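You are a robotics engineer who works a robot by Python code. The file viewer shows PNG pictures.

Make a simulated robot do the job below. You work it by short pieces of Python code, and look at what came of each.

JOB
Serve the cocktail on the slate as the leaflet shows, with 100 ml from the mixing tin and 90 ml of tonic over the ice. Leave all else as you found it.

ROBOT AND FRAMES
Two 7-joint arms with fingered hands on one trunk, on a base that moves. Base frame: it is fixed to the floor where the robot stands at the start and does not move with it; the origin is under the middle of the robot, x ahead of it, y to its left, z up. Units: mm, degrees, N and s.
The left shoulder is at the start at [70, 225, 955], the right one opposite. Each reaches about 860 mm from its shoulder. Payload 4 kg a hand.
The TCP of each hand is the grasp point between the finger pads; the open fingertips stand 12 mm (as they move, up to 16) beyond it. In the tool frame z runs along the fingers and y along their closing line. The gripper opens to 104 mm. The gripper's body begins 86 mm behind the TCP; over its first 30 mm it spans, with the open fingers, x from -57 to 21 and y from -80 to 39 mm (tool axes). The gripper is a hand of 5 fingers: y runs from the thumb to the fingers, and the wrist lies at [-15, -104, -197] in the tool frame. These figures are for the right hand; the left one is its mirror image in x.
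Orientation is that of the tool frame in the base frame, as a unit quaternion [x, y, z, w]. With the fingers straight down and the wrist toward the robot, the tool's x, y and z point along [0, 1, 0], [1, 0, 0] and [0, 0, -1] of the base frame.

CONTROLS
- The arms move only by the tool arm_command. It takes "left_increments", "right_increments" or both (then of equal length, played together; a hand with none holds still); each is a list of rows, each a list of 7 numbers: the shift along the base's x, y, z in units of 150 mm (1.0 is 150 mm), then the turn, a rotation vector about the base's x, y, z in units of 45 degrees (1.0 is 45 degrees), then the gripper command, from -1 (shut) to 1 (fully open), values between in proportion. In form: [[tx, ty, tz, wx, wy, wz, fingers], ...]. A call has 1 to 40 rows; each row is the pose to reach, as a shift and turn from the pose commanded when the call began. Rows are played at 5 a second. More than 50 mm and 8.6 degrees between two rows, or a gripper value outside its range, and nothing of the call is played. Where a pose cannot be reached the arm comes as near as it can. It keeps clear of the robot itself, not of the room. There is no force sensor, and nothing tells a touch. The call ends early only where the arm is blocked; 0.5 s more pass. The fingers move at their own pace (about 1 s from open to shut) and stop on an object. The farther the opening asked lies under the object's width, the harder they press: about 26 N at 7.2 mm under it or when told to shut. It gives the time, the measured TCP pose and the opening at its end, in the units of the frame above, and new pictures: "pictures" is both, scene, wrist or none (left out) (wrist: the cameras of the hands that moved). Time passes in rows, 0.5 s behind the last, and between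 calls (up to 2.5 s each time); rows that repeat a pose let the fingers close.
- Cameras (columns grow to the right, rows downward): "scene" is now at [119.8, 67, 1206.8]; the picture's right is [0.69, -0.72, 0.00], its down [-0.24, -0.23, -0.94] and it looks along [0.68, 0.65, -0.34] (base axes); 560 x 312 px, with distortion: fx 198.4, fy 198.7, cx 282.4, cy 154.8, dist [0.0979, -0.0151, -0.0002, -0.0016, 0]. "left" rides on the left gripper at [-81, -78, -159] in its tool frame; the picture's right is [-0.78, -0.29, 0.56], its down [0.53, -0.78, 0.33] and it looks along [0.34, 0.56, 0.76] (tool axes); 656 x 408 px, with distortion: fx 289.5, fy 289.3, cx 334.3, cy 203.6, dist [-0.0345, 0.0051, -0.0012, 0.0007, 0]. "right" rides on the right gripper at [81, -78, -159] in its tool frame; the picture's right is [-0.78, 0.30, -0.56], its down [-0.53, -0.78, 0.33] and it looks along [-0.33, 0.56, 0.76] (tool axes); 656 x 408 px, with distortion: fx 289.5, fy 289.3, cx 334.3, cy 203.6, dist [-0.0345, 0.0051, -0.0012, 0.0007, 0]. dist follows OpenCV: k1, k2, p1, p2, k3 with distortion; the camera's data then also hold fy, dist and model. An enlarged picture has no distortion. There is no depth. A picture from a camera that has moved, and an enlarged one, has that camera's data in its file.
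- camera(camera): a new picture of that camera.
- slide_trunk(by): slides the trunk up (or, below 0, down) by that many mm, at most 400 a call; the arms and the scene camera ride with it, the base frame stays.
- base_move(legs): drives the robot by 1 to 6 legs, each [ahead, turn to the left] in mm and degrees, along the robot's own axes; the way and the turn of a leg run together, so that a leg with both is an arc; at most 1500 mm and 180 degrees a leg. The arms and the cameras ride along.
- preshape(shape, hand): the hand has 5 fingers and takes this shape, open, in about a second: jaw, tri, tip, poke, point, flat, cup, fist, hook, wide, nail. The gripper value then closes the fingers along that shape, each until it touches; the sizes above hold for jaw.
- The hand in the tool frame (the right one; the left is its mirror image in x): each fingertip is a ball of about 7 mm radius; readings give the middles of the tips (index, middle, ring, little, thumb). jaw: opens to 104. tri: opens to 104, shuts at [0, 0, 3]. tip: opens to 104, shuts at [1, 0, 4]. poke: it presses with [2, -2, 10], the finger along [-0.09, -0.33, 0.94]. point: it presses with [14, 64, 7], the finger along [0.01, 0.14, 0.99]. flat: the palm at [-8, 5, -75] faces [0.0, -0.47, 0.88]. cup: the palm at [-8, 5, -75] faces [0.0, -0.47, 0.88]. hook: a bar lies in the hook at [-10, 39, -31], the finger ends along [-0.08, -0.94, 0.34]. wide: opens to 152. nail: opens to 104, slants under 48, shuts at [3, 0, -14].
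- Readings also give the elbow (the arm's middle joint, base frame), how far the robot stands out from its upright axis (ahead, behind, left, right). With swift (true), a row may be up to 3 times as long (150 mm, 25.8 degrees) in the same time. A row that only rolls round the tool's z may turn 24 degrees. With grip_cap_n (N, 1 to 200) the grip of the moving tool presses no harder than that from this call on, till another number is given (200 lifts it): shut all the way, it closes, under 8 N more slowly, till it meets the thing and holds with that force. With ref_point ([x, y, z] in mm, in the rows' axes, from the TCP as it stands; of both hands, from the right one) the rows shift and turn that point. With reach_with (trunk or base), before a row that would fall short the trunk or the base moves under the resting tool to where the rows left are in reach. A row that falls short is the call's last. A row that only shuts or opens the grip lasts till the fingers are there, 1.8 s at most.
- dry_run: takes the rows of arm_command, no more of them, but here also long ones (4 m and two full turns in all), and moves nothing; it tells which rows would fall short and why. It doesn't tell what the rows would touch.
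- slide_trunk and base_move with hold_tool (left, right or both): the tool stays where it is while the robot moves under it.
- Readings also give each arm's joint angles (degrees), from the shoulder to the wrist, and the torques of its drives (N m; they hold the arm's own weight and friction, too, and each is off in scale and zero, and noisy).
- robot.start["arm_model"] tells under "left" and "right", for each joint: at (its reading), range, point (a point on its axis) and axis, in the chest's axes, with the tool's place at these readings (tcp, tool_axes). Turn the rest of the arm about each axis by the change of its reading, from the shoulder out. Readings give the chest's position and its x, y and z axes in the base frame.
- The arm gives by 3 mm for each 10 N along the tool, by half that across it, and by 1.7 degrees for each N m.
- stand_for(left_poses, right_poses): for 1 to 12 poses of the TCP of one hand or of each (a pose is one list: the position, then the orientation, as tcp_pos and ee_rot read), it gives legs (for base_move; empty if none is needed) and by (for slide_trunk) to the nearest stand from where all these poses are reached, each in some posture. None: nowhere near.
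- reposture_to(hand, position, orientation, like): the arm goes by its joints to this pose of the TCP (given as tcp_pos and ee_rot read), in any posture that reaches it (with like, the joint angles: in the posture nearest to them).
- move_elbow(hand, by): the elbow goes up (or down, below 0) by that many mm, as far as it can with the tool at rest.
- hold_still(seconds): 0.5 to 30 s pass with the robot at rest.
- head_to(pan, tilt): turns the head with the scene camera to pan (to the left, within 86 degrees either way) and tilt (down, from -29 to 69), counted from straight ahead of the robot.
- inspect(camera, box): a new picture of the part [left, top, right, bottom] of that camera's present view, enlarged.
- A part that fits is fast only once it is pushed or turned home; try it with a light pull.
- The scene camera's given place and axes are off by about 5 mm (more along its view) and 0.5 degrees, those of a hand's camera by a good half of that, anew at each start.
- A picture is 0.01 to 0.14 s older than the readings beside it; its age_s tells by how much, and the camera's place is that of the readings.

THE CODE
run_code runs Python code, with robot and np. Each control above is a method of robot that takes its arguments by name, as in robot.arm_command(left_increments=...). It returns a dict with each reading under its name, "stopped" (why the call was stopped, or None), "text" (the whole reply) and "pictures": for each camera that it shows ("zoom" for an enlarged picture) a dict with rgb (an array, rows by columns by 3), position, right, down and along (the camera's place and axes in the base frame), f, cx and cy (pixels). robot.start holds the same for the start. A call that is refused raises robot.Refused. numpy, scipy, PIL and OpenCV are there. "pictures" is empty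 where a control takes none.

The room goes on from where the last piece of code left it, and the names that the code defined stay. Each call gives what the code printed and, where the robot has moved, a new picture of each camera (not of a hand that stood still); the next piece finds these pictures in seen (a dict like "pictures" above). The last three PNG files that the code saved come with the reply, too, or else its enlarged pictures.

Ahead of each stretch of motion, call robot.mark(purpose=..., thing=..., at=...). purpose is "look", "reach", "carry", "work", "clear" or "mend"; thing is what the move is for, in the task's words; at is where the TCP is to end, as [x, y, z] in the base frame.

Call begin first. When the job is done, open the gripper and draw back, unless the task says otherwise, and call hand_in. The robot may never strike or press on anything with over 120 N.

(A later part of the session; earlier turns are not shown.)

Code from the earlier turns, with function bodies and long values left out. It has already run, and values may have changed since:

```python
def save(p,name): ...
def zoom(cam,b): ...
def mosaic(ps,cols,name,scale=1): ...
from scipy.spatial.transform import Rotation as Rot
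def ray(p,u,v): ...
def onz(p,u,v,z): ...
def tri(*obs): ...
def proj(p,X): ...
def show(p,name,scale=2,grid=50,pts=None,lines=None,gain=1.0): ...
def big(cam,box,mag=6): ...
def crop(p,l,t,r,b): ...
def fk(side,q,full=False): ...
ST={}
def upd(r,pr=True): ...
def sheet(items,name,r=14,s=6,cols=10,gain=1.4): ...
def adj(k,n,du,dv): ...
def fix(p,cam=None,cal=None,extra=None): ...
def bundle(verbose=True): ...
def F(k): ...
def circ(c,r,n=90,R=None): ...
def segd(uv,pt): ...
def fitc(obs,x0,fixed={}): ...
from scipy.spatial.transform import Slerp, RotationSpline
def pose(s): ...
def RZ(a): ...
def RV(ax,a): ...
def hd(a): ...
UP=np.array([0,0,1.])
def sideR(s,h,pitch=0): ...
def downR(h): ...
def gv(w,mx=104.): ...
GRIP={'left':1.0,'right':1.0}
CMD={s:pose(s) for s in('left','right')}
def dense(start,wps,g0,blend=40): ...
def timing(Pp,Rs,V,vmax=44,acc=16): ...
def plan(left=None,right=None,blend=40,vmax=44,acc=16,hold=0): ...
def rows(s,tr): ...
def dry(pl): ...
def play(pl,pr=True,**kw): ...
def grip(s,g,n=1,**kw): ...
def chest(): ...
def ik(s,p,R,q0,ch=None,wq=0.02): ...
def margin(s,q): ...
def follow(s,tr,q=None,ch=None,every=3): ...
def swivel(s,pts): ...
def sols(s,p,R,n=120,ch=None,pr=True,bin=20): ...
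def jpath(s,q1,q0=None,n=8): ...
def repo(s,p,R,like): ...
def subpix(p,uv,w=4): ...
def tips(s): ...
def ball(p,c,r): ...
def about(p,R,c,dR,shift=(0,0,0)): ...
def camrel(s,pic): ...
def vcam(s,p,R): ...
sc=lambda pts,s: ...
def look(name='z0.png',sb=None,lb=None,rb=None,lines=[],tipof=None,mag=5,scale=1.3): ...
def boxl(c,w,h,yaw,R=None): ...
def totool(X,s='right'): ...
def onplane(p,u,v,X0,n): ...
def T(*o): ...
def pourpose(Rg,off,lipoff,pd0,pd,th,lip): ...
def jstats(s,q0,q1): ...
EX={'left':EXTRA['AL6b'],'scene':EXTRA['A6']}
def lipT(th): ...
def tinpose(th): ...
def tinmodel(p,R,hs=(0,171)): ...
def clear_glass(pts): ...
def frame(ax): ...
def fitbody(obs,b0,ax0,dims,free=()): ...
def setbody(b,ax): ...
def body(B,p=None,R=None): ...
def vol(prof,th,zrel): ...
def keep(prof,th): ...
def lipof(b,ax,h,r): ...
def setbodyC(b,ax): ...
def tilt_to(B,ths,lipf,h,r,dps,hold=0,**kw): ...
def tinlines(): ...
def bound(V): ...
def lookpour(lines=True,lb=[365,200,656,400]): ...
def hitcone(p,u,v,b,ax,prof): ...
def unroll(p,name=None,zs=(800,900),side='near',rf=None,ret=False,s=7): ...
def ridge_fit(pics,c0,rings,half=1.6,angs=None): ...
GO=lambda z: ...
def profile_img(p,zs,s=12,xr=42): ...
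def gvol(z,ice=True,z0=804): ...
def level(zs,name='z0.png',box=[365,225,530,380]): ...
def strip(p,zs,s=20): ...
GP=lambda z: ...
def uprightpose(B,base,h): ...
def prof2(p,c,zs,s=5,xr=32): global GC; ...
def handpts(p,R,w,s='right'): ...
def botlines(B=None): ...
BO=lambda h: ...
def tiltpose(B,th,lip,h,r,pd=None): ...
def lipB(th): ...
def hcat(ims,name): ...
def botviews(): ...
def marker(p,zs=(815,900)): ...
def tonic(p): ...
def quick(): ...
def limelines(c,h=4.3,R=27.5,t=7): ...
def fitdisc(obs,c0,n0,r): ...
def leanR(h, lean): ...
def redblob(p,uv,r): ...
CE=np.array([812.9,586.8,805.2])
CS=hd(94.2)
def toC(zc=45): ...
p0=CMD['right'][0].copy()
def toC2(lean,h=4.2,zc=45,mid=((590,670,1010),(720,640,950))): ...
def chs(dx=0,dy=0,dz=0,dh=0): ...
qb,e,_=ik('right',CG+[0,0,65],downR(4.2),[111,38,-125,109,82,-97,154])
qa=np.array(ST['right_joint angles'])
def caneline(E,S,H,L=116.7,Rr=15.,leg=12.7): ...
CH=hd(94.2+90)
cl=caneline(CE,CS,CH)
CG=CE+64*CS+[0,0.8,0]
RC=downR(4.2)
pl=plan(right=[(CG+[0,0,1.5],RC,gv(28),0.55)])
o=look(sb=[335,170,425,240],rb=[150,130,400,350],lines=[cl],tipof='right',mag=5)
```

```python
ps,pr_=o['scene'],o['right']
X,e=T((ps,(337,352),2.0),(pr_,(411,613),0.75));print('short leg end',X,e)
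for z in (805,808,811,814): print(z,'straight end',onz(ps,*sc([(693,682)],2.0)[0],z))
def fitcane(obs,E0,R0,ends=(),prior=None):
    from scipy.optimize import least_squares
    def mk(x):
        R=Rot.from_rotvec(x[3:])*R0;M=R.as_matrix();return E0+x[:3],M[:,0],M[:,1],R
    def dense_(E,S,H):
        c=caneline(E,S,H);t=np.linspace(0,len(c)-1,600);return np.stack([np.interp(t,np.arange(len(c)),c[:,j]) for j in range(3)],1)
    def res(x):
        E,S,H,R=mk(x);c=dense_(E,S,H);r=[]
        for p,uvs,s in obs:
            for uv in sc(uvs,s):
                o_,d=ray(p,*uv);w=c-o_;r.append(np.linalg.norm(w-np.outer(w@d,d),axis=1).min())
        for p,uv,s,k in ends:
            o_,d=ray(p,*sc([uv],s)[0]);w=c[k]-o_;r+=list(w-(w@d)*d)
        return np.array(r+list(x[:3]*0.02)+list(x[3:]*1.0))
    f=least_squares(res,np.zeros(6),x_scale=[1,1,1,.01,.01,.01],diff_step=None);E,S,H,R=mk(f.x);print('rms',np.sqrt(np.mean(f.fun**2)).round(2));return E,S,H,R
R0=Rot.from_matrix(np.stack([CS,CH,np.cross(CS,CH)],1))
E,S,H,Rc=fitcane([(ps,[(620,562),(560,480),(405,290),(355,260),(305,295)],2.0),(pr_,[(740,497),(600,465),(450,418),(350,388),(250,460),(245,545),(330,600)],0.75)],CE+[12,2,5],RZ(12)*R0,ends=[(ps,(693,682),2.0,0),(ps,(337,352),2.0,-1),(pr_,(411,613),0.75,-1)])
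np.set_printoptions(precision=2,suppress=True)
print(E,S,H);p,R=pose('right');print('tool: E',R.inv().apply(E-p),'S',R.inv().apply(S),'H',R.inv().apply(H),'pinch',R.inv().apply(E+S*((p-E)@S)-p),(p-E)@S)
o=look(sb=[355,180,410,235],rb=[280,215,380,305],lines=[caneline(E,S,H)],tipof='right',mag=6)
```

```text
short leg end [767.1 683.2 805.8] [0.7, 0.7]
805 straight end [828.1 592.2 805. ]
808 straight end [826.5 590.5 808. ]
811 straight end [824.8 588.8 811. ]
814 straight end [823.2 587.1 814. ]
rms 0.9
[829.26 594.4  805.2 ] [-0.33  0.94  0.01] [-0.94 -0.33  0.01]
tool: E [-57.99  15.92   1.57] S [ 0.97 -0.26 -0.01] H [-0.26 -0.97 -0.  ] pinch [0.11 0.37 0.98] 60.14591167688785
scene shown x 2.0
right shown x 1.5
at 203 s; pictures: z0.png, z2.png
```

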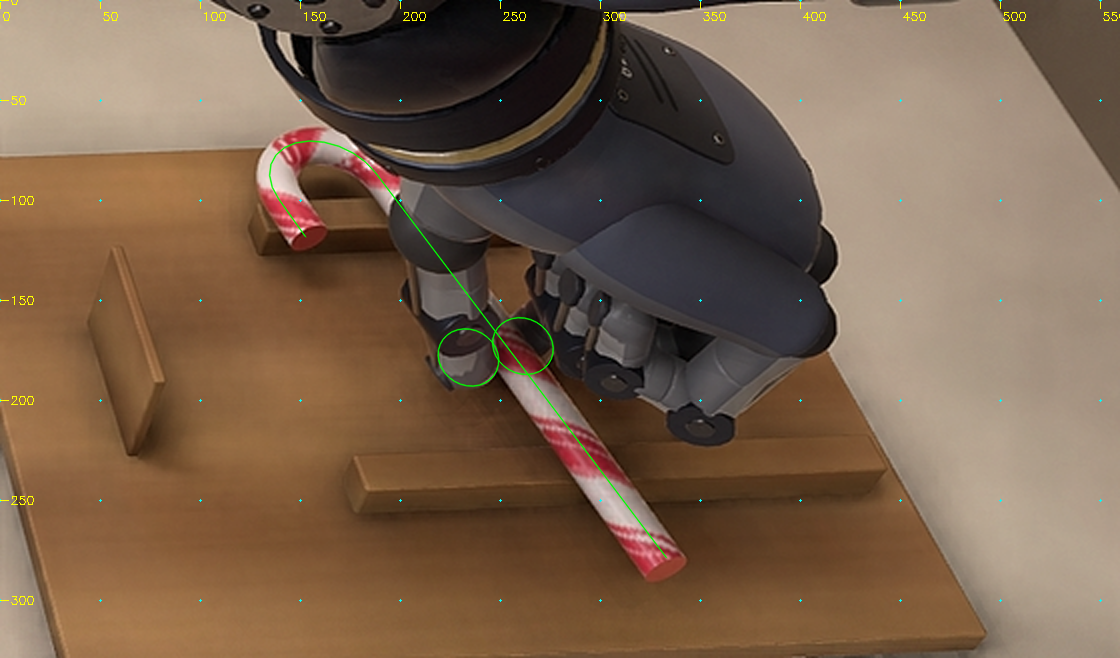

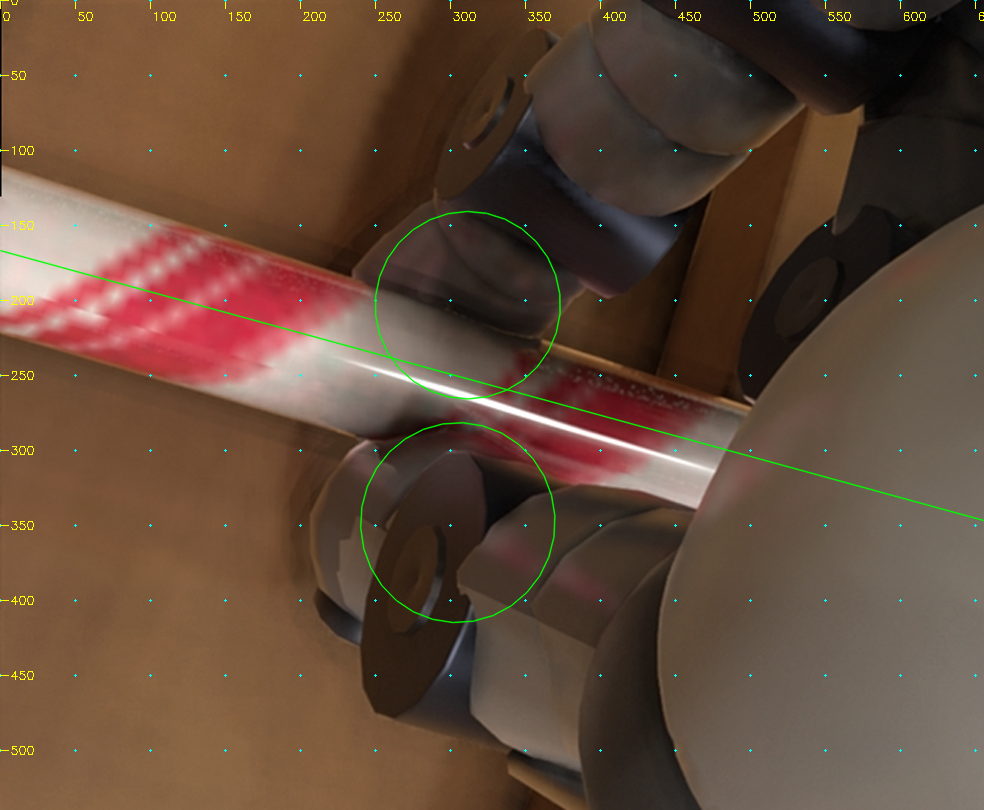

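```python
np.set_printoptions(precision=1,suppress=True)
p,R=pose('right');RcT=R.inv()*Rc;ET=R.inv().apply(E-p)
def caneR(hh,tilt=0): # upright, hook toward heading hh; tilt>0: bottom toward the hook side
    H=hd(hh);Rr=Rot.from_matrix(np.stack([UP,H,np.cross(UP,H)],1));return RV(np.cross(UP,H),-tilt)*Rr
def toolR(hh): return caneR(hh)*RcT.inv()
PH=np.array([670,630,915.])
for hh in (250,270):
    Rr=toolR(hh);print(hh,Rr.as_matrix().T.round(2).tolist());sols('right',PH,Rr,n=50,bin=30)
    print('left');sols('left',PH+[0,0,52],downR(hh+90),n=50,bin=30)
pr0=CMD['right'][0]
for hh in (250,260,270):
    dry(plan(right=[(pr0+[0,0,45],None,-1,0.5),(pr0+[-25,-5,100],Slerp([0,1],Rot.concatenate([RC,toolR(hh)]))(0.25),-1,0.8),(PH,toolR(hh),-1,0.8)],blend=22))
```

```text
250 [[0.08, 0.25, 0.97], [0.34, 0.91, -0.26], [-0.94, 0.34, -0.01]]
(0, -1) [ -6.6 -15.6  22.2 132.1  54.2 -71.9  46.8] m 7 sw -15 el [685.8 217.3 795.2]
(0, 0) [-11.8   0.8  12.5 132.1  56.  -56.9  58.3] m 12 sw 4 el [777.4 190.3 788.1]
(0, 1) [-14.5  30.2  -2.4 132.1  47.6 -31.8  85.7] m 12 sw 38 el [933.3 191.4 833.4]
(0, 2) [-13.6  38.6  -7.3 132.1  39.1 -25.6  99.3] m 12 sw 47 el [971.7 203.  858.1]
(0, 3) [  49.8   74.   -89.4  132.1  -48.6  -32.9 -146.6] m 12 sw 99 el [1075.7  332.1 1044.1]
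(0, 4) [  78.2   71.7 -121.2  132.1  -53.   -40.  -136.9] m 12 sw 109 el [1070.9  363.1 1080.5]
(0, 5) [ -65.2  146.1    4.5  132.1  -52.9  -76.8 -105.6] m 1 sw 157 el [ 941.5  501.6 1212.2]
(1, 0) [ -13.4    9.4    8.1  132.2 -124.5   49.3 -115.2] m 12 sw 14 el [825.  184.2 794.2]
(1, 1) [ -14.4   31.4   -3.1  132.2 -133.4   30.9  -92.5] m 12 sw 39 el [939.3 192.8 836.8]
(1, 2) [ -12.9   42.1   -9.6  132.2 -146.3   23.4  -73.4] m 12 sw 51 el [986.5 209.1 869.8]
(1, 3) [ 56.2  73.9 -96.6 132.1 130.2  34.3  35.7] m 12 sw 101 el [1075.4  338.4 1051.8]
(1, 4) [  72.3   72.6 -114.5  132.1  127.8   38.3   41.1] m 12 sw 107 el [1072.8  355.7 1072. ]
(1, 5) [-65.7 142.    6.9 132.1 126.1  73.4  71.8] m 0 sw 152 el [ 960.1  491.1 1204.6]
left
(0, 1) [ 67.1  -6.3 -46.3  76.7  78.3 -97.6 -40.3] m 17 sw 40 el [ 358.1  531.8 1001. ]
(0, 2) [ 85.    4.1 -73.9  76.7 105.3 -75.7 -41. ] m 27 sw 74 el [ 302.5  553.8 1092. ]
(0, 3) [ 95.8   5.6 -89.3  76.7 120.9 -65.1 -45.8] m 29 sw 93 el [ 294.2  552.4 1148.8]
(0, 4) [ 103.7    5.  -100.5   76.7  133.7  -58.4  -51.5] m 28 sw 106 el [ 298.   545.8 1189.7]
(0, 5) [ 131.4  -13.1 -144.7   76.7 -156.4  -51.2  -93.9] m 2 sw 162 el [ 395.6  476.8 1313.6]
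(1, 1) [  63.2  -10.5  -39.3   76.7 -109.3  103.4  138. ] m 12 sw 30 el [380.2 521.  983.8]
(1, 2) [ 85.3   4.2 -74.3  76.7 -74.3  75.4 138.9] m 27 sw 75 el [ 302.   553.8 1093.4]
(1, 3) [ 96.8   5.7 -90.7  76.7 -57.6  64.2 133.6] m 29 sw 94 el [ 294.1  551.8 1153.9]
(1, 4) [ 105.5    4.6 -103.1   76.7  -43.1   57.   126.8] m 28 sw 109 el [ 300.   543.7 1199. ]
(1, 5) [ 122.6   -3.8 -129.    76.7   -4.1   48.8  103.6] m 18 sw 141 el [ 345.7  508.7 1281.2]
270 [[-0.01, 0.26, 0.97], [0.01, 0.97, -0.26], [-1.0, 0.0, -0.01]]
(0, -1) [  12.6  -19.4   37.9  119.8   60.  -102.8   36.2] m 4 sw -27 el [666.1 319.5 810.8]
(0, 0) [  1.3   0.4  21.1 119.8  72.9 -80.8  45.7] m 23 sw 0 el [775.2 265.  785.7]
(0, 1) [ -4.8  27.    4.6 119.8  85.8 -52.4  51.5] m 24 sw 32 el [918.  238.1 821.1]
(0, 2) [ -1.8  53.2 -14.8 119.8 103.4 -24.6  47.9] m 24 sw 64 el [1027.4  259.4  912.8]
(0, 3) [  5.8  63.3 -28.3 119.9 122.1 -13.9  34.4] m 24 sw 77 el [1056.2  280.6  961. ]
(0, 4) [  94.    70.4 -133.3  119.9 -102.7  -25.1  -85.2] m 14 sw 115 el [1068.7  372.8 1110. ]
(0, 5) [-62.6 133.3   8.9 119.9 -85.6 -52.8 -88.4] m 3 sw 147 el [ 998.3  457.4 1202.6]
(1, -1) [  12.5  -19.3   37.8  119.9 -119.9  102.8 -143.7] m 4 sw -27 el [666.5 319.2 810.6]
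(1, 0) [   6.    -9.6   28.6  119.9 -112.9   91.7 -138.2] m 13 sw -13 el [719.7 288.3 791.7]
(1, 1) [  -5.1   31.8    1.6  119.9  -91.8   47.3 -128.1] m 24 sw 38 el [941.1 238.6 834.2]
(1, 2) [   0.8   58.   -20.2  119.9  -70.3   19.5 -136. ] m 24 sw 70 el [1042.   268.3  934.4]
(1, 3) [ 52.   74.9 -84.7 119.8  53.   12.6 112.8] m 24 sw 100 el [1077.4  332.1 1051.8]
(1, 5) [-63.8 129.1  12.5 119.8  92.3  48.4  91.3] m 2 sw 142 el [1013.8  444.5 1190.9]
left
(0, 0) [  52.2  -18.9  -27.4   87.2   45.1 -110.3  -30.5] m 4 sw 11 el [424.7 483.  939.8]
(0, 1) [ 64.3  -3.3 -47.2  87.2  68.5 -92.9 -18.9] m 20 sw 40 el [341.  527.2 984.9]
(0, 2) [ 81.7   7.3 -70.8  87.2  89.7 -71.7 -14.8] m 30 sw 71 el [ 283.7  550.6 1074. ]
(0, 3) [ 97.4   9.8 -90.7  87.2 107.7 -55.2 -17.6] m 33 sw 95 el [ 270.3  548.9 1157.1]
(0, 4) [ 106.4    8.8 -102.2   87.2  120.4  -46.5  -22.6] m 32 sw 108 el [ 276.   540.1 1204.1]
(0, 5) [ 135.1   -9.6 -141.7   87.2 -158.6  -33.4  -76.9] m 5 sw 160 el [ 376.8  465.5 1333.2]
(0, 6) [ 137.7  -13.  -146.    87.2 -148.2  -35.4  -84.1] m 1 sw 166 el [ 395.4  453.7 1339.9]
(1, 0) [  50.6  -21.9  -24.3   87.2 -139.4  112.7  146.7] m 1 sw 6 el [439.9 474.2 937.1]
(1, 1) [  55.2  -14.   -32.9   87.2 -127.6  105.8  153.7] m 9 sw 19 el [398.7 497.3 947.7]
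(1, 2) [ 78.    5.9 -66.1  87.2 -94.3  75.8 165. ] m 7 sw 65 el [ 291.3  548.3 1054.9]
(1, 3) [ 98.3   9.8 -92.   87.2 -71.1  54.2 162. ] m 10 sw 96 el [ 270.4  548.2 1162.1]
(1, 4) [ 119.7    3.7 -119.5   87.2  -32.5   35.6  141.5] m 27 sw 129 el [ 303.8  515.9 1270.5]
(1, 6) [ 137.8  -13.2 -146.2   87.3   32.3   35.5   95.5] m 1 sw 166 el [ 396.2  453.1 1340.3]
{'right': 20} every row is in reach
right fingertips at the last pose, as now bent (base frame): [[668.0, 639.0, 917.0], [717.0, 606.0, 909.0], [722.0, 597.0, 893.0], [727.0, 592.0, 883.0], [664.0, 622.0, 917.0]]
{'right': 21} every row is in reach
right fingertips at the last pose, as now bent (base frame): [[666.0, 639.0, 917.0], [720.0, 615.0, 909.0], [727.0, 606.0, 893.0], [732.0, 602.0, 883.0], [665.0, 621.0, 917.0]]
{'right': 21} every row is in reach
right fingertips at the last pose, as now bent (base frame): [[665.0, 638.0, 917.0], [722.0, 624.0, 909.0], [730.0, 617.0, 893.0], [736.0, 614.0, 883.0], [667.0, 620.0, 917.0]]
at 203 s; pictures: scene
```

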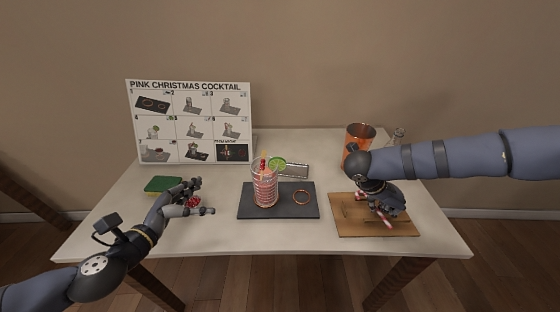

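```python
robot.mark(purpose='carry',thing='candy cane',at=[670,630,915])
play(plan(right=[(pr0+[0,0,30],None,-1,0.45)]),grip_cap_n=8)
print(ST['right_fingertips'])
def caneNow(s='right'):
    p,R=pose(s);M=(R*RcT).as_matrix();return p+R.apply(ET),M[:,0],M[:,1]
o=look(sb=[340,165,420,235],rb=[150,130,400,350],lines=[caneline(*caneNow())],tipof='right',mag=5)
```

```text
right t 203.6 tcp [809.1 652.  837. ] err [0.9 0.6 0.3] rot err [-0.3  0.2 -0.1] w 1.7 q [104.6, 39.3, -123.9, 109.4, 77.5, -96.8, 156.2] el [954.5, 503.9, 1172.1]
[[0.6, 6.7, 4.7], [-8.5, -1.2, -57.4], [-24.8, -5.7, -65.3], [-37.2, -4.9, -70.0], [0.5, -11.1, 3.3]]
scene shown x 2.0
right shown x 0.75
at 204 s; pictures: scene, right, z0.png, z2.png
```

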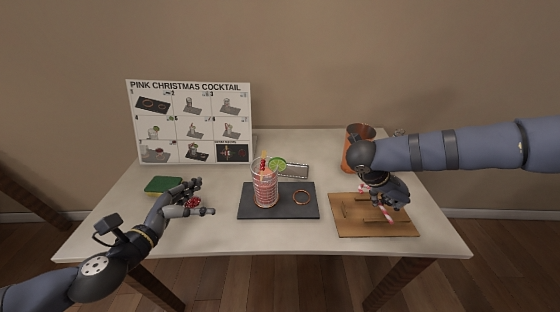

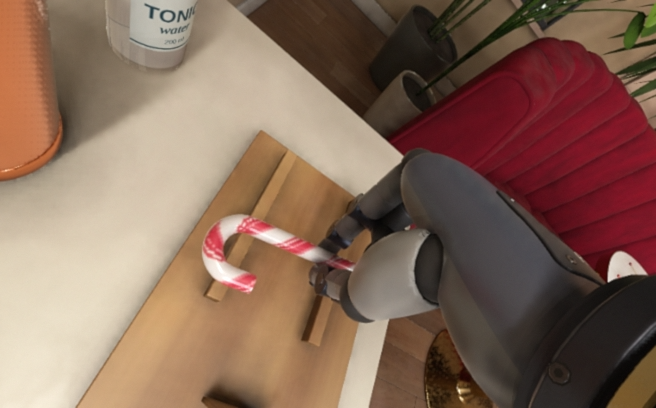

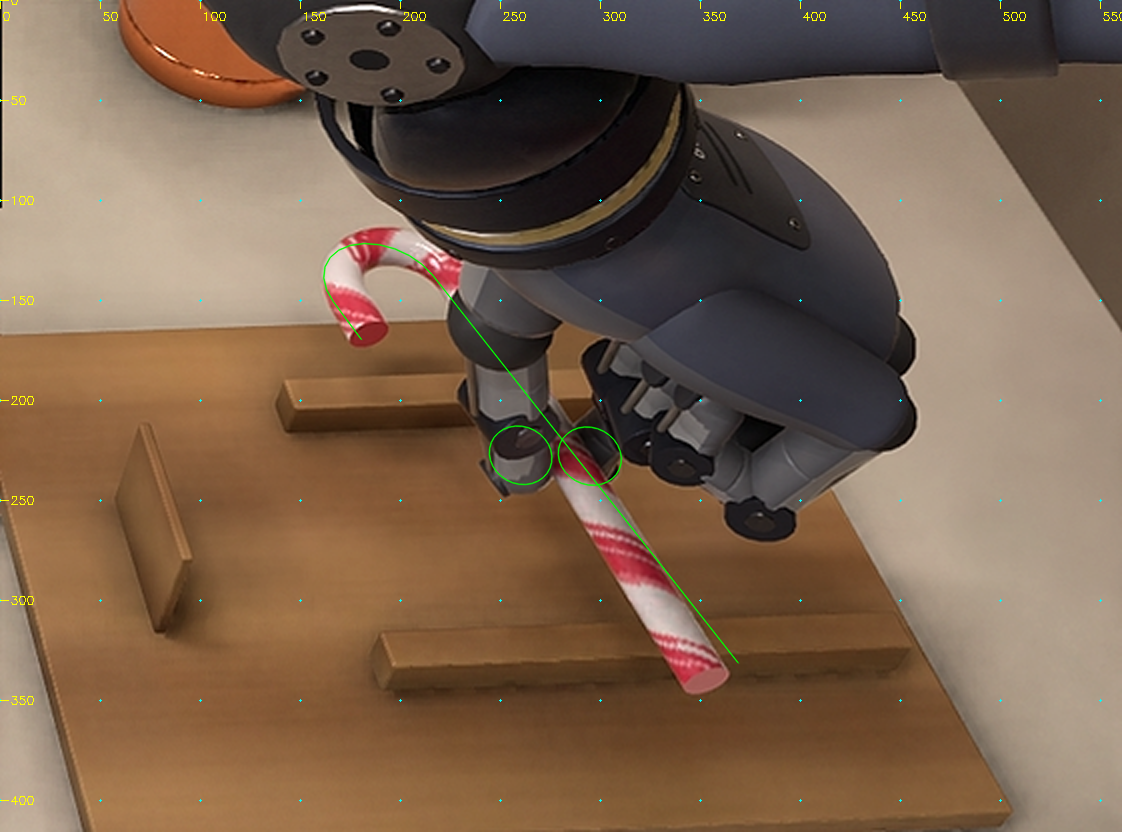

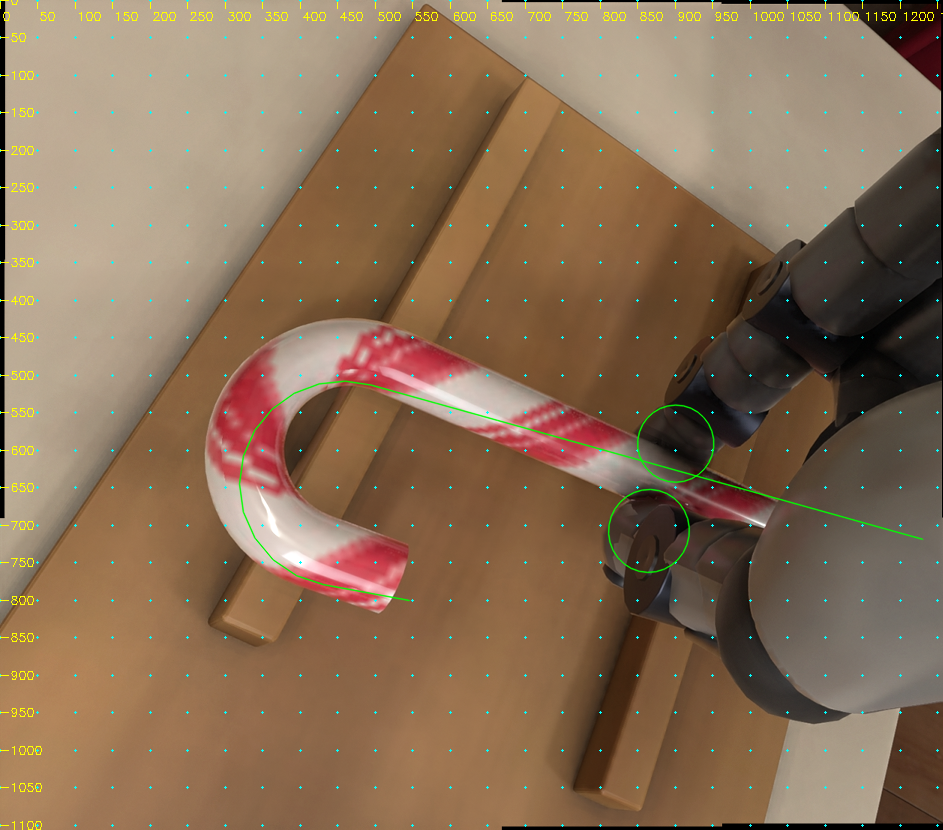

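```python
ps,pr_=o['scene'],o['right']
def setcane(E,Rc,s='right'):
    global RcT,ET
    p,R=pose(s);RcT=R.inv()*Rc;ET=R.inv().apply(E-p);S=Rc.as_matrix()[:,0]
    print('in tool: S',RcT.as_matrix()[:,0].round(2).tolist(),'H',RcT.as_matrix()[:,1].round(2).tolist(),'pinch off',R.inv().apply(E+S*((p-E)@S)-p),'s',round((p-E)@S,1))
E,S,H,Rc=fitcane([(ps,[(630,560),(575,475),(440,265),(385,245),(342,280)],2.0),(pr_,[(740,492),(600,437),(460,378),(350,350),(245,430),(250,520),(330,570)],0.75)],caneNow()[0],pose('right')[1]*RcT,ends=[(ps,(706,680),2.0,0),(ps,(368,335),2.0,-1),(pr_,(397,578),0.75,-1)])
print(E,S,H);setcane(E,Rc)
LA=25;SL=112.
# left tool frame in the cane frame (S,H,N)
zt=np.array([-np.cos(np.radians(LA)),np.sin(np.radians(LA)),0]);yt=np.array([0,0,1.]);RLc=Rot.from_matrix(np.stack([np.cross(yt,zt),yt,zt],1))
RLh=downR(-5);RcH=RLh*RLc.inv();RRh=RcH*RcT.inv();print(RcH.as_matrix().T.round(2).tolist(),RRh.as_matrix().T.round(2).tolist())
PH=np.array([670,640,915.]);EH=PH+RRh.apply(ET);PL=EH+RcH.apply([SL,0,0]);print(EH,PL)
pr1=CMD['right'][0];pl0,Rl0=CMD['left']
sl=lambda A,B,t:Slerp([0,1],Rot.concatenate([A,B]))(t)
def toH(): return plan(right=[(pr1+[-20,0,60],sl(RC,RRh,0.2),-1,0.7),(PH+[30,0,8],sl(RC,RRh,0.85),-1,0.7),(PH,RRh,-1,0.7)],
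  left=[((355,580,975),sl(Rl0,RLh,0.25),gv(70)),((500,565,1050),sl(Rl0,RLh,0.7),gv(50)),(PL+[-40,-10,95],RLh,gv(36)),(PL+[0,0,55],RLh,gv(36),0.7)],blend=25)
pl=toH();dry(pl);follow('left',pl['left'],every=2)
```

```text
rms 0.91
[824.7 593.7 830.1] [-0.2  1.   0. ] [-1.  -0.2 -0.1]
in tool: S [0.98, -0.18, -0.05] H [-0.18, -0.98, 0.06] pinch off [0.3 0.5 4. ] s 60.6
[[-0.04, -0.42, 0.91], [-0.08, -0.9, -0.42], [1.0, -0.09, -0.0]] [[-0.08, -0.25, 0.96], [0.03, 0.97, 0.25], [-1.0, 0.05, -0.07]]
[668.2 666.2 860.2] [664.1 619.  961.7]
{'left': 25, 'right': 25} left hand would fall short: row 20, 21, 22, 23, 24, 25 (row 20: joint 1, 2 at its end (1 is at the shoulder); short by 20.0 mm and 6.0 degrees; the last pose is in reach with the trunk moved by -100.0 mm; with reach_with the robot looks for a place from which the rows are in reach)
left fingertips at the last pose, as now bent (base frame): [[722.0, 607.0, 1014.0], [724.0, 625.0, 1013.0], [725.0, 642.0, 1017.0], [725.0, 657.0, 1036.0], [605.0, 624.0, 1015.0]]
right fingertips at the last pose, as now bent (base frame): [[666.0, 647.0, 917.0], [728.0, 637.0, 911.0], [737.0, 638.0, 894.0], [743.0, 641.0, 883.0], [667.0, 630.0, 912.0]]
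0 [321.6 618.2 893.8] [ -0.4  77.  -38.3 133.5 138.4  33.2   2.4] e 0.0 el [  -2.5  229.6 1030.8] wr [218.7 423.  930.2]
2 [331.3 607.1 917.5] [  0.4  82.6 -36.4 135.4 135.   27.4   3.2] e 0.0 el [  -9.5  230.7 1063.1] wr [207.2 424.7 954.3]
4 [345.1 591.3 950.9] [  2.5  90.  -33.  137.4 128.2  18.6   7.1] e 0.0 el [ -13.8  231.3 1107. ] wr [194.6 431.3 993. ]
6 [363.9 579.1 979.5] [  4.5  92.2 -26.3 138.  127.9   7.    3.7] e 0.0 el [ -14.   231.7 1122.5] wr [ 192.6  445.2 1031.9]
8 [395.5 575.8 996. ] [ 67.4  85.6 -79.3 136.8  85.8  -7.4  40.7] e 0.0 el [ -12.1  257.1 1103.5] wr [ 210.2  470.2 1063.1]
10 [ 427.2  572.5 1012.3] [ 72.4  78.1 -75.3 134.7  98.9 -19.2  24.2] e 0.0 el [  -4.8  299.  1095.9] wr [ 235.4  495.9 1098. ]
12 [ 458.9  569.3 1028.7] [ 77.8  68.7 -72.4 131.4 102.4 -31.1  17.6] e 0.0 el [  11.8  350.5 1094.4] wr [ 268.5  520.5 1135.4]
14 [ 490.6  566.  1045.1] [ 83.7  58.3 -71.  126.7 105.  -42.1  12. ] e 0.0 el [  40.1  405.1 1103.2] wr [ 309.5  542.4 1174.2]
16 [ 528.5  575.1 1051.5] [ 88.5  45.6 -71.7 118.6 106.6 -51.4   4.7] e 0.0 el [  86.8  462.  1117.5] wr [ 364.1  572.6 1203.1]
18 [ 569.2  589.5 1053.7] [ 92.6  32.5 -73.3 107.9 108.1 -59.9  -4.7] e 0.0 el [ 146.4  507.1 1136.2] wr [ 427.8  602.6 1226.5]
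20 [ 609.1  603.7 1055.9] [ 96.3  20.  -75.   96.  109.5 -68.  -15.1] e 0.0 el [ 212.   535.4 1157.2] wr [ 495.2  626.  1247. ]
22 [ 648.3  615.1 1032.5] [ 95.8  11.8 -77.6  88.4 107.6 -68.6 -19.8] e 0.0 el [ 258.4  547.6 1154.8] wr [ 545.6  639.1 1229.7]
24 [ 664.1  619.  1016.7] [ 94.6   9.3 -78.9  86.3 106.2 -67.1 -20.2] e 0.0 el [ 272.4  550.5 1147.8] wr [ 561.4  643.1 1213.9]
at 204 s; pictures: scene
```

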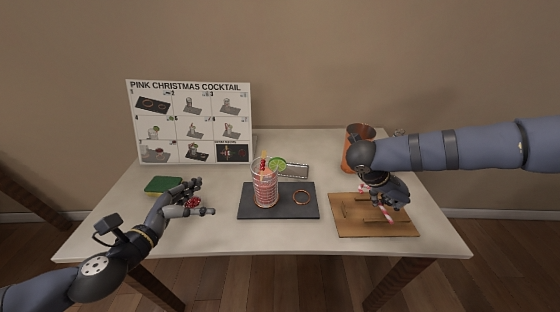

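```python
ql0=np.array(ST['left_joint angles'])
qh,e,_=ik('left',PL+[0,0,55],RLh,[94,9,-78,86,106,-67,-20]);print(qh,e)
jpath('left',qh,ql0,n=10)
for w in ([((350,610,960),0.15),((420,610,1020),0.45),((530,600,1040),0.75)],
          [((340,630,950),0.1),((400,640,1020),0.3),((520,630,1050),0.6)],
          [((370,590,940),0.1),((460,560,985),0.3),((570,580,1020),0.65)],
          [((370,570,900),0.05),((470,540,930),0.2),((570,560,1000),0.6)]):
    pl=plan(left=[(p,sl(Rl0,RLh,t),gv(50)) for p,t in w]+[(PL+[-30,-5,80],RLh,gv(36)),(PL+[0,0,55],RLh,gv(36),0.7)],blend=25);dry(pl)
```

```text
[ 94.2   9.2 -78.4  86.3 105.7 -67.5 -20.1] 0.03989954666692703
0.0 tcp [320.1 619.8 891.4] z [0.79, 0.55, -0.26] wr [220.  423.3 928.3] el [  -1.6  229.6 1027.6]
0.1 tcp [360.9 638.9 907.9] z [0.87, 0.44, -0.21] wr [230.9 457.8 925.5] el [ 10.8 249.7 994.1]
0.2 tcp [407.6 652.3 927.1] z [0.93, 0.31, -0.18] wr [248.4 495.2 929.3] el [ 27.3 280.4 967.4]
0.3 tcp [457.8 658.5 947.5] z [0.97, 0.15, -0.2] wr [272.4 533.7 941. ] el [ 47.6 319.6 950.3]
0.4 tcp [508.8 657.3 967.2] z [0.97, -0.01, -0.26] wr [302.5 571.  961.6] el [ 71.6 364.  944.8]
0.5 tcp [557.  649.4 983.7] z [0.92, -0.15, -0.37] wr [338.  604.5 991.2] el [ 98.9 410.2 952. ]
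0.6 tcp [599.1 637.4 995.3] z [0.82, -0.25, -0.51] wr [ 378.1  631.6 1028.6] el [129.2 454.6 971.9]
0.7 tcp [ 632.3  624.8 1001.6] z [0.67, -0.29, -0.68] wr [ 421.6  650.  1072.2] el [ 162.1  493.6 1003.6]
0.8 tcp [ 654.4  615.8 1004.4] z [0.48, -0.26, -0.84] wr [ 467.4  658.4 1119.5] el [ 197.4  524.1 1045. ]
0.9 tcp [ 664.7  613.5 1007.6] z [0.25, -0.16, -0.95] wr [ 514.3  656.  1167.6] el [ 234.4  543.6 1093.5]
1.0 tcp [ 664.1  619.  1016.7] z [-0.0, -0.0, -1.0] wr [ 561.4  643.1 1213.9] el [ 272.8  550.8 1145.8]
{'left': 22} left hand would fall short: row 19, 20, 21, 22 (row 19: the arm would meet the other arm; short by 21.0 mm and 7.0 degrees; the last pose is in reach with the trunk moved by -100.0 mm; with reach_with the robot looks for a place from which the rows are in reach)
left fingertips at the last pose, as now bent (base frame): [[722.0, 607.0, 1014.0], [724.0, 625.0, 1013.0], [725.0, 642.0, 1017.0], [725.0, 657.0, 1036.0], [605.0, 624.0, 1015.0]]
{'left': 22} left hand would fall short: row 18, 19, 20, 21, 22 (row 18: the arm would meet the other arm; short by 9.0 mm and 4.0 degrees; the last pose is in reach with the trunk moved by -100.0 mm; with reach_with the robot looks for a place from which the rows are in reach)
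left fingertips at the last pose, as now bent (base frame): [[722.0, 607.0, 1014.0], [724.0, 625.0, 1013.0], [725.0, 642.0, 1017.0], [725.0, 657.0, 1036.0], [605.0, 624.0, 1015.0]]
{'left': 22} left hand would fall short: row 5, 6, 7, 17, 18, 19, 20, 21, 22 (row 5: joint 4 at its end (1 is at the shoulder); short by 27.0 mm and 7.0 degrees; the last pose is in reach with the trunk moved by -100.0 mm; with reach_with the robot looks for a place from which the rows are in reach)
left fingertips at the last pose, as now bent (base frame): [[722.0, 607.0, 1014.0], [724.0, 625.0, 1013.0], [725.0, 642.0, 1017.0], [725.0, 657.0, 1036.0], [605.0, 624.0, 1015.0]]
{'left': 23} left hand would fall short: row 4, 5, 6, 7, 8, 9, 18, 19, 20, 21, 22, 23 (row 4: joint 4 at its end (1 is at the shoulder); short by 16.0 mm and 3.0 degrees; the last pose is in reach with the trunk moved by -100.0 mm; with reach_with the robot looks for a place from which the rows are in reach)
left fingertips at the last pose, as now bent (base frame): [[722.0, 607.0, 1014.0], [724.0, 625.0, 1013.0], [725.0, 642.0, 1017.0], [725.0, 657.0, 1036.0], [605.0, 624.0, 1015.0]]
at 204 s; pictures: scene
```

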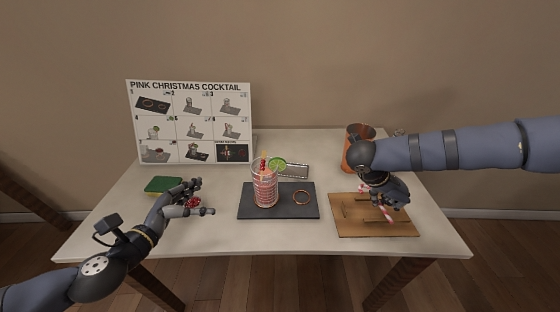

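```python
WR=[(pr1+[-15,0,55],sl(RC,RRh,0.2),-1,0.7),(PH+[35,0,8],sl(RC,RRh,0.8),-1,0.7),(PH,RRh,-1,0.7)]
cands=[]
for w in ([((350,610,960),0.15),((420,610,1020),0.45),((530,600,1040),0.75)],
          [((340,630,950),0.1),((400,640,1020),0.3),((520,630,1050),0.6)]):
    pl=plan(right=WR,left=[(p,sl(Rl0,RLh,t),gv(50)) for p,t in w]+[(PL+[-35,-5,80],RLh,gv(36)),(PL+[0,0,55],RLh,gv(36),0.7)],blend=25);dry(pl);cands.append(pl)
    dry({s:t+[(t[-1][0]+([0,0,-27] if s=='left' else 0),t[-1][1],t[-1][2]),(t[-1][0]+([0,0,-54] if s=='left' else 0),t[-1][1],t[-1][2])] for s,t in pl.items()})
```

```text
{'left': 25, 'right': 25} every row is in reach
left fingertips at the last pose, as now bent (base frame): [[722.0, 607.0, 1014.0], [724.0, 625.0, 1013.0], [725.0, 642.0, 1017.0], [725.0, 657.0, 1036.0], [605.0, 624.0, 1015.0]]
right fingertips at the last pose, as now bent (base frame): [[666.0, 647.0, 917.0], [728.0, 637.0, 911.0], [737.0, 638.0, 894.0], [743.0, 641.0, 883.0], [667.0, 630.0, 912.0]]
{'left': 27, 'right': 27} every row is in reach
left fingertips at the last pose, as now bent (base frame): [[722.0, 607.0, 960.0], [724.0, 625.0, 959.0], [725.0, 642.0, 963.0], [725.0, 657.0, 982.0], [605.0, 624.0, 961.0]]
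right fingertips at the last pose, as now bent (base frame): [[666.0, 647.0, 917.0], [728.0, 637.0, 911.0], [737.0, 638.0, 894.0], [743.0, 641.0, 883.0], [667.0, 630.0, 912.0]]
{'left': 25, 'right': 25} every row is in reach
left fingertips at the last pose, as now bent (base frame): [[722.0, 607.0, 1014.0], [724.0, 625.0, 1013.0], [725.0, 642.0, 1017.0], [725.0, 657.0, 1036.0], [605.0, 624.0, 1015.0]]
right fingertips at the last pose, as now bent (base frame): [[666.0, 647.0, 917.0], [728.0, 637.0, 911.0], [737.0, 638.0, 894.0], [743.0, 641.0, 883.0], [667.0, 630.0, 912.0]]
{'left': 27, 'right': 27} every row is in reach
left fingertips at the last pose, as now bent (base frame): [[722.0, 607.0, 960.0], [724.0, 625.0, 959.0], [725.0, 642.0, 963.0], [725.0, 657.0, 982.0], [605.0, 624.0, 961.0]]
right fingertips at the last pose, as now bent (base frame): [[666.0, 647.0, 917.0], [728.0, 637.0, 911.0], [737.0, 638.0, 894.0], [743.0, 641.0, 883.0], [667.0, 630.0, 912.0]]
at 204 s; pictures: scene
```

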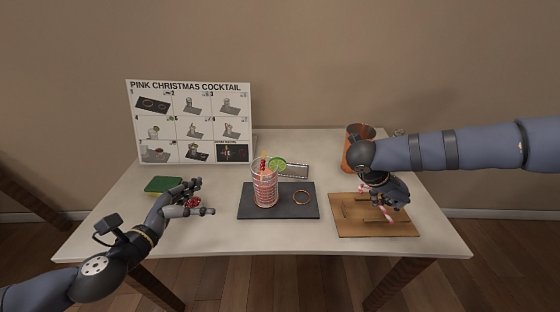

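```python
robot.mark(purpose='carry',thing='candy cane',at=[float(a) for a in PH])
r=robot.preshape(shape='tip',hand='left');upd(r,False);GRIP['left']=1.0
w=[((350,612,960),0.15),((420,610,1022),0.45),((530,600,1040),0.75)]
pl=plan(right=WR,left=[(p,sl(Rl0,RLh,t),gv(g)) for (p,t),g in zip(w,(80,60,45))]+[(PL+[-35,-5,80],RLh,gv(36)),(PL+[0,0,50],RLh,gv(36),0.7)],blend=25)
r=dry(pl)
if 'every row' in r['text']: play(pl)
```

```text
{'left': 25, 'right': 25} every row is in reach
left fingertips at the last pose, as now bent (base frame): [[723.0, 613.0, 1010.0], [661.0, 628.0, 1058.0], [659.0, 645.0, 1065.0], [658.0, 657.0, 1068.0], [605.0, 624.0, 1010.0]]
right fingertips at the last pose, as now bent (base frame): [[666.0, 647.0, 917.0], [729.0, 637.0, 911.0], [737.0, 638.0, 894.0], [743.0, 641.0, 883.0], [667.0, 630.0, 912.0]]
left t 211.3 tcp [ 664.2  620.  1012.1] err [0.1 1.  0.4] rot err [0.  0.2 0.1] w 37.0 q [114.8, 8.8, -105.4, 86.7, 134.6, -48.3, -32.8] el [275.5, 524.9, 1248.7]
right t 211.3 tcp [669.7 640.2 915.3] err [-0.3  0.2  0.3] rot err [ 0.3 -0.1  0. ] w 3.9 q [-0.8, 50.9, -19.9, 113.7, -27.0, 19.6, 149.8] el [1019.0, 260.3, 902.2]
at 211 s; pictures: scene, right, left
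```

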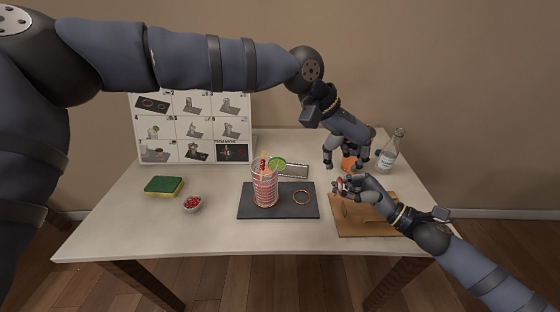

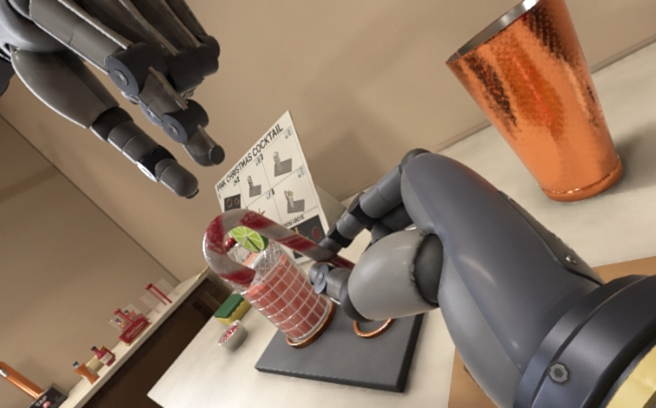

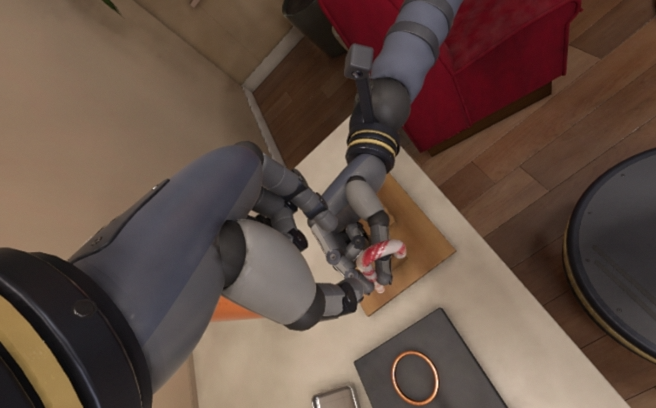

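```python
print(EX)
EXL_old=EX.pop('left',None)
o=look(sb=[310,140,390,225],lb=[290,190,440,330],rb=[140,130,380,330],lines=[caneline(*caneNow())],tipof='left',mag=6)
```

```text
{'left': array([-0.1, -0.1,  0.2,  0. , -0. ,  0. ]), 'scene': array([ 0. ,  0.1,  0. , -0. ,  0. , -0. ])}
scene shown x 1.75
left shown x 1.0
right shown x 0.5
at 211 s; pictures: z0.png, z1.png, z2.png
```

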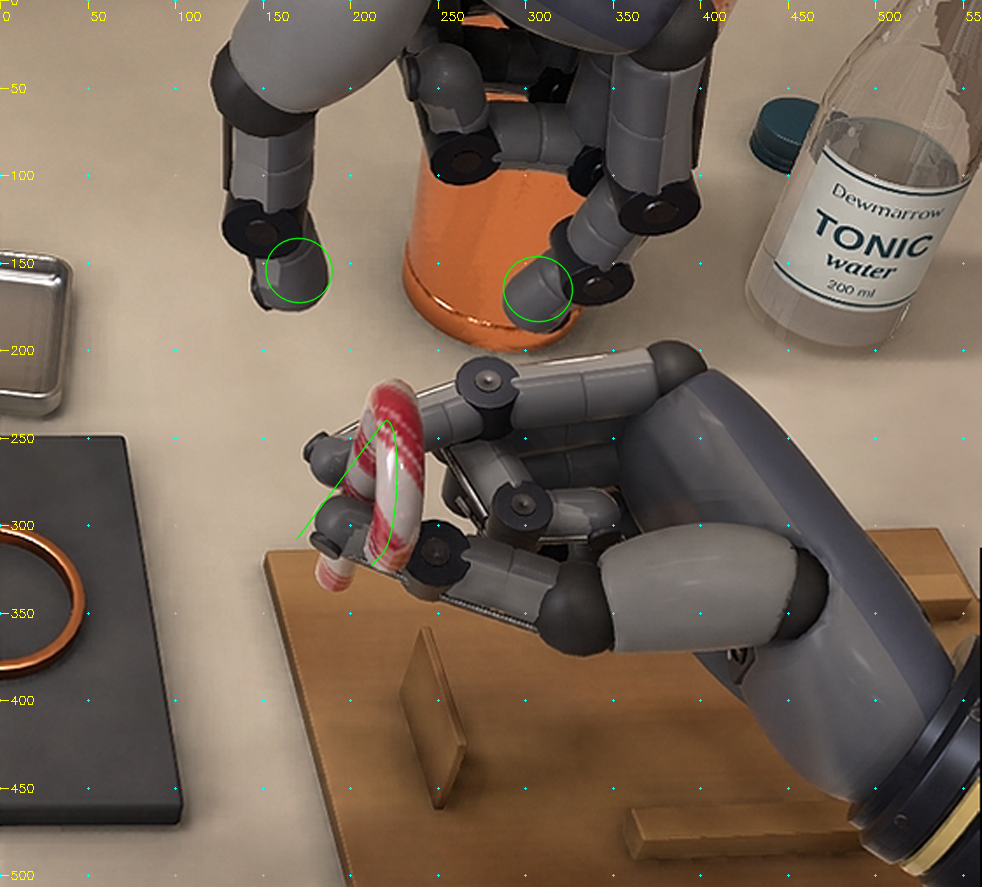

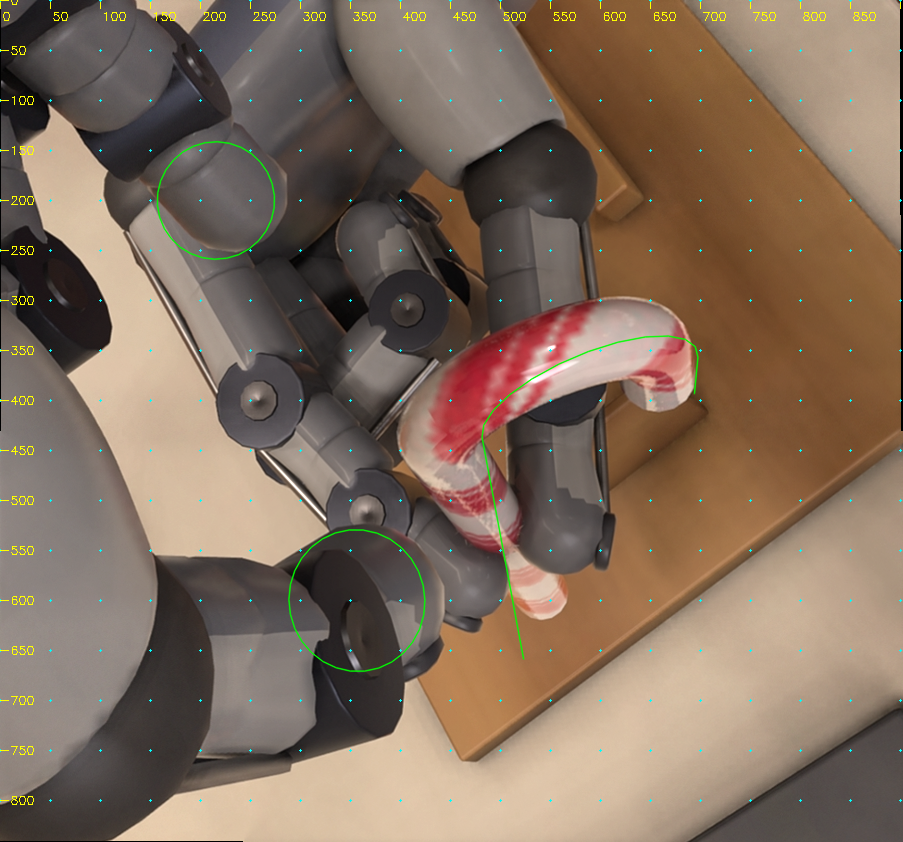

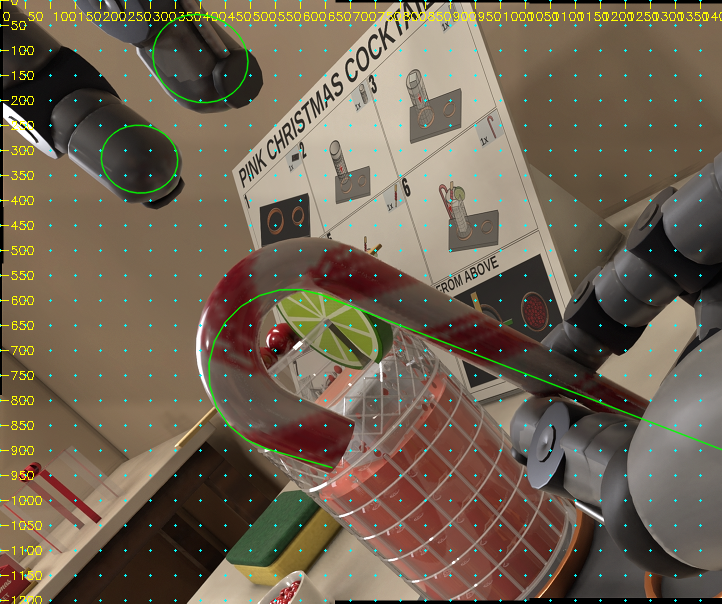

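```python
ps,pl_,pr_=o['scene'],o['left'],o['right']
E,S,H,Rc=fitcane([(ps,[(397,405),(402,470),(398,530),(378,450)],1.75),(pl_,[(497,530),(470,483),(480,380),(550,345),(620,330)],1.0),(pr_,[(520,355),(430,310),(340,270),(290,266),(245,295),(228,345),(245,400),(290,430)],0.5)],caneNow()[0],pose('right')[1]*RcT,ends=[(ps,(334,574),1.75,0),(pl_,(541,595),1.0,0),(pl_,(658,385),1.0,-1),(pr_,(343,450),0.5,-1)])
print(E,S.round(2).tolist(),H.round(2).tolist());setcane(E,Rc)
PL2=E+S*SL;RL2=Rc*RLc;print(PL2,RL2.as_matrix().T.round(2).tolist(),np.degrees((RL2*RLh.inv()).as_rotvec()))
o=look(sb=[310,140,390,225],lb=[290,190,440,330],rb=[150,150,360,330],lines=[caneline(E,S,H)],tipof='left',mag=6)
```

```text
rms 0.46
[677.9 659.5 855.8] [-0.09, -0.32, 0.94] [-0.12, -0.94, -0.33]
in tool: S [1.0, -0.07, -0.0] H [-0.07, -0.99, 0.09] pinch off [-0.1 -0.9 -2.7] s 63.1
[668.2 623.5 961.4] [[0.14, 0.98, -0.1], [0.99, -0.14, 0.04], [0.03, -0.1, -0.99]] [-5.9 -1.8 -3.2]
scene shown x 1.75
left shown x 1.0
right shown x 0.75
at 211 s; pictures: z0.png, z1.png, z2.png
```

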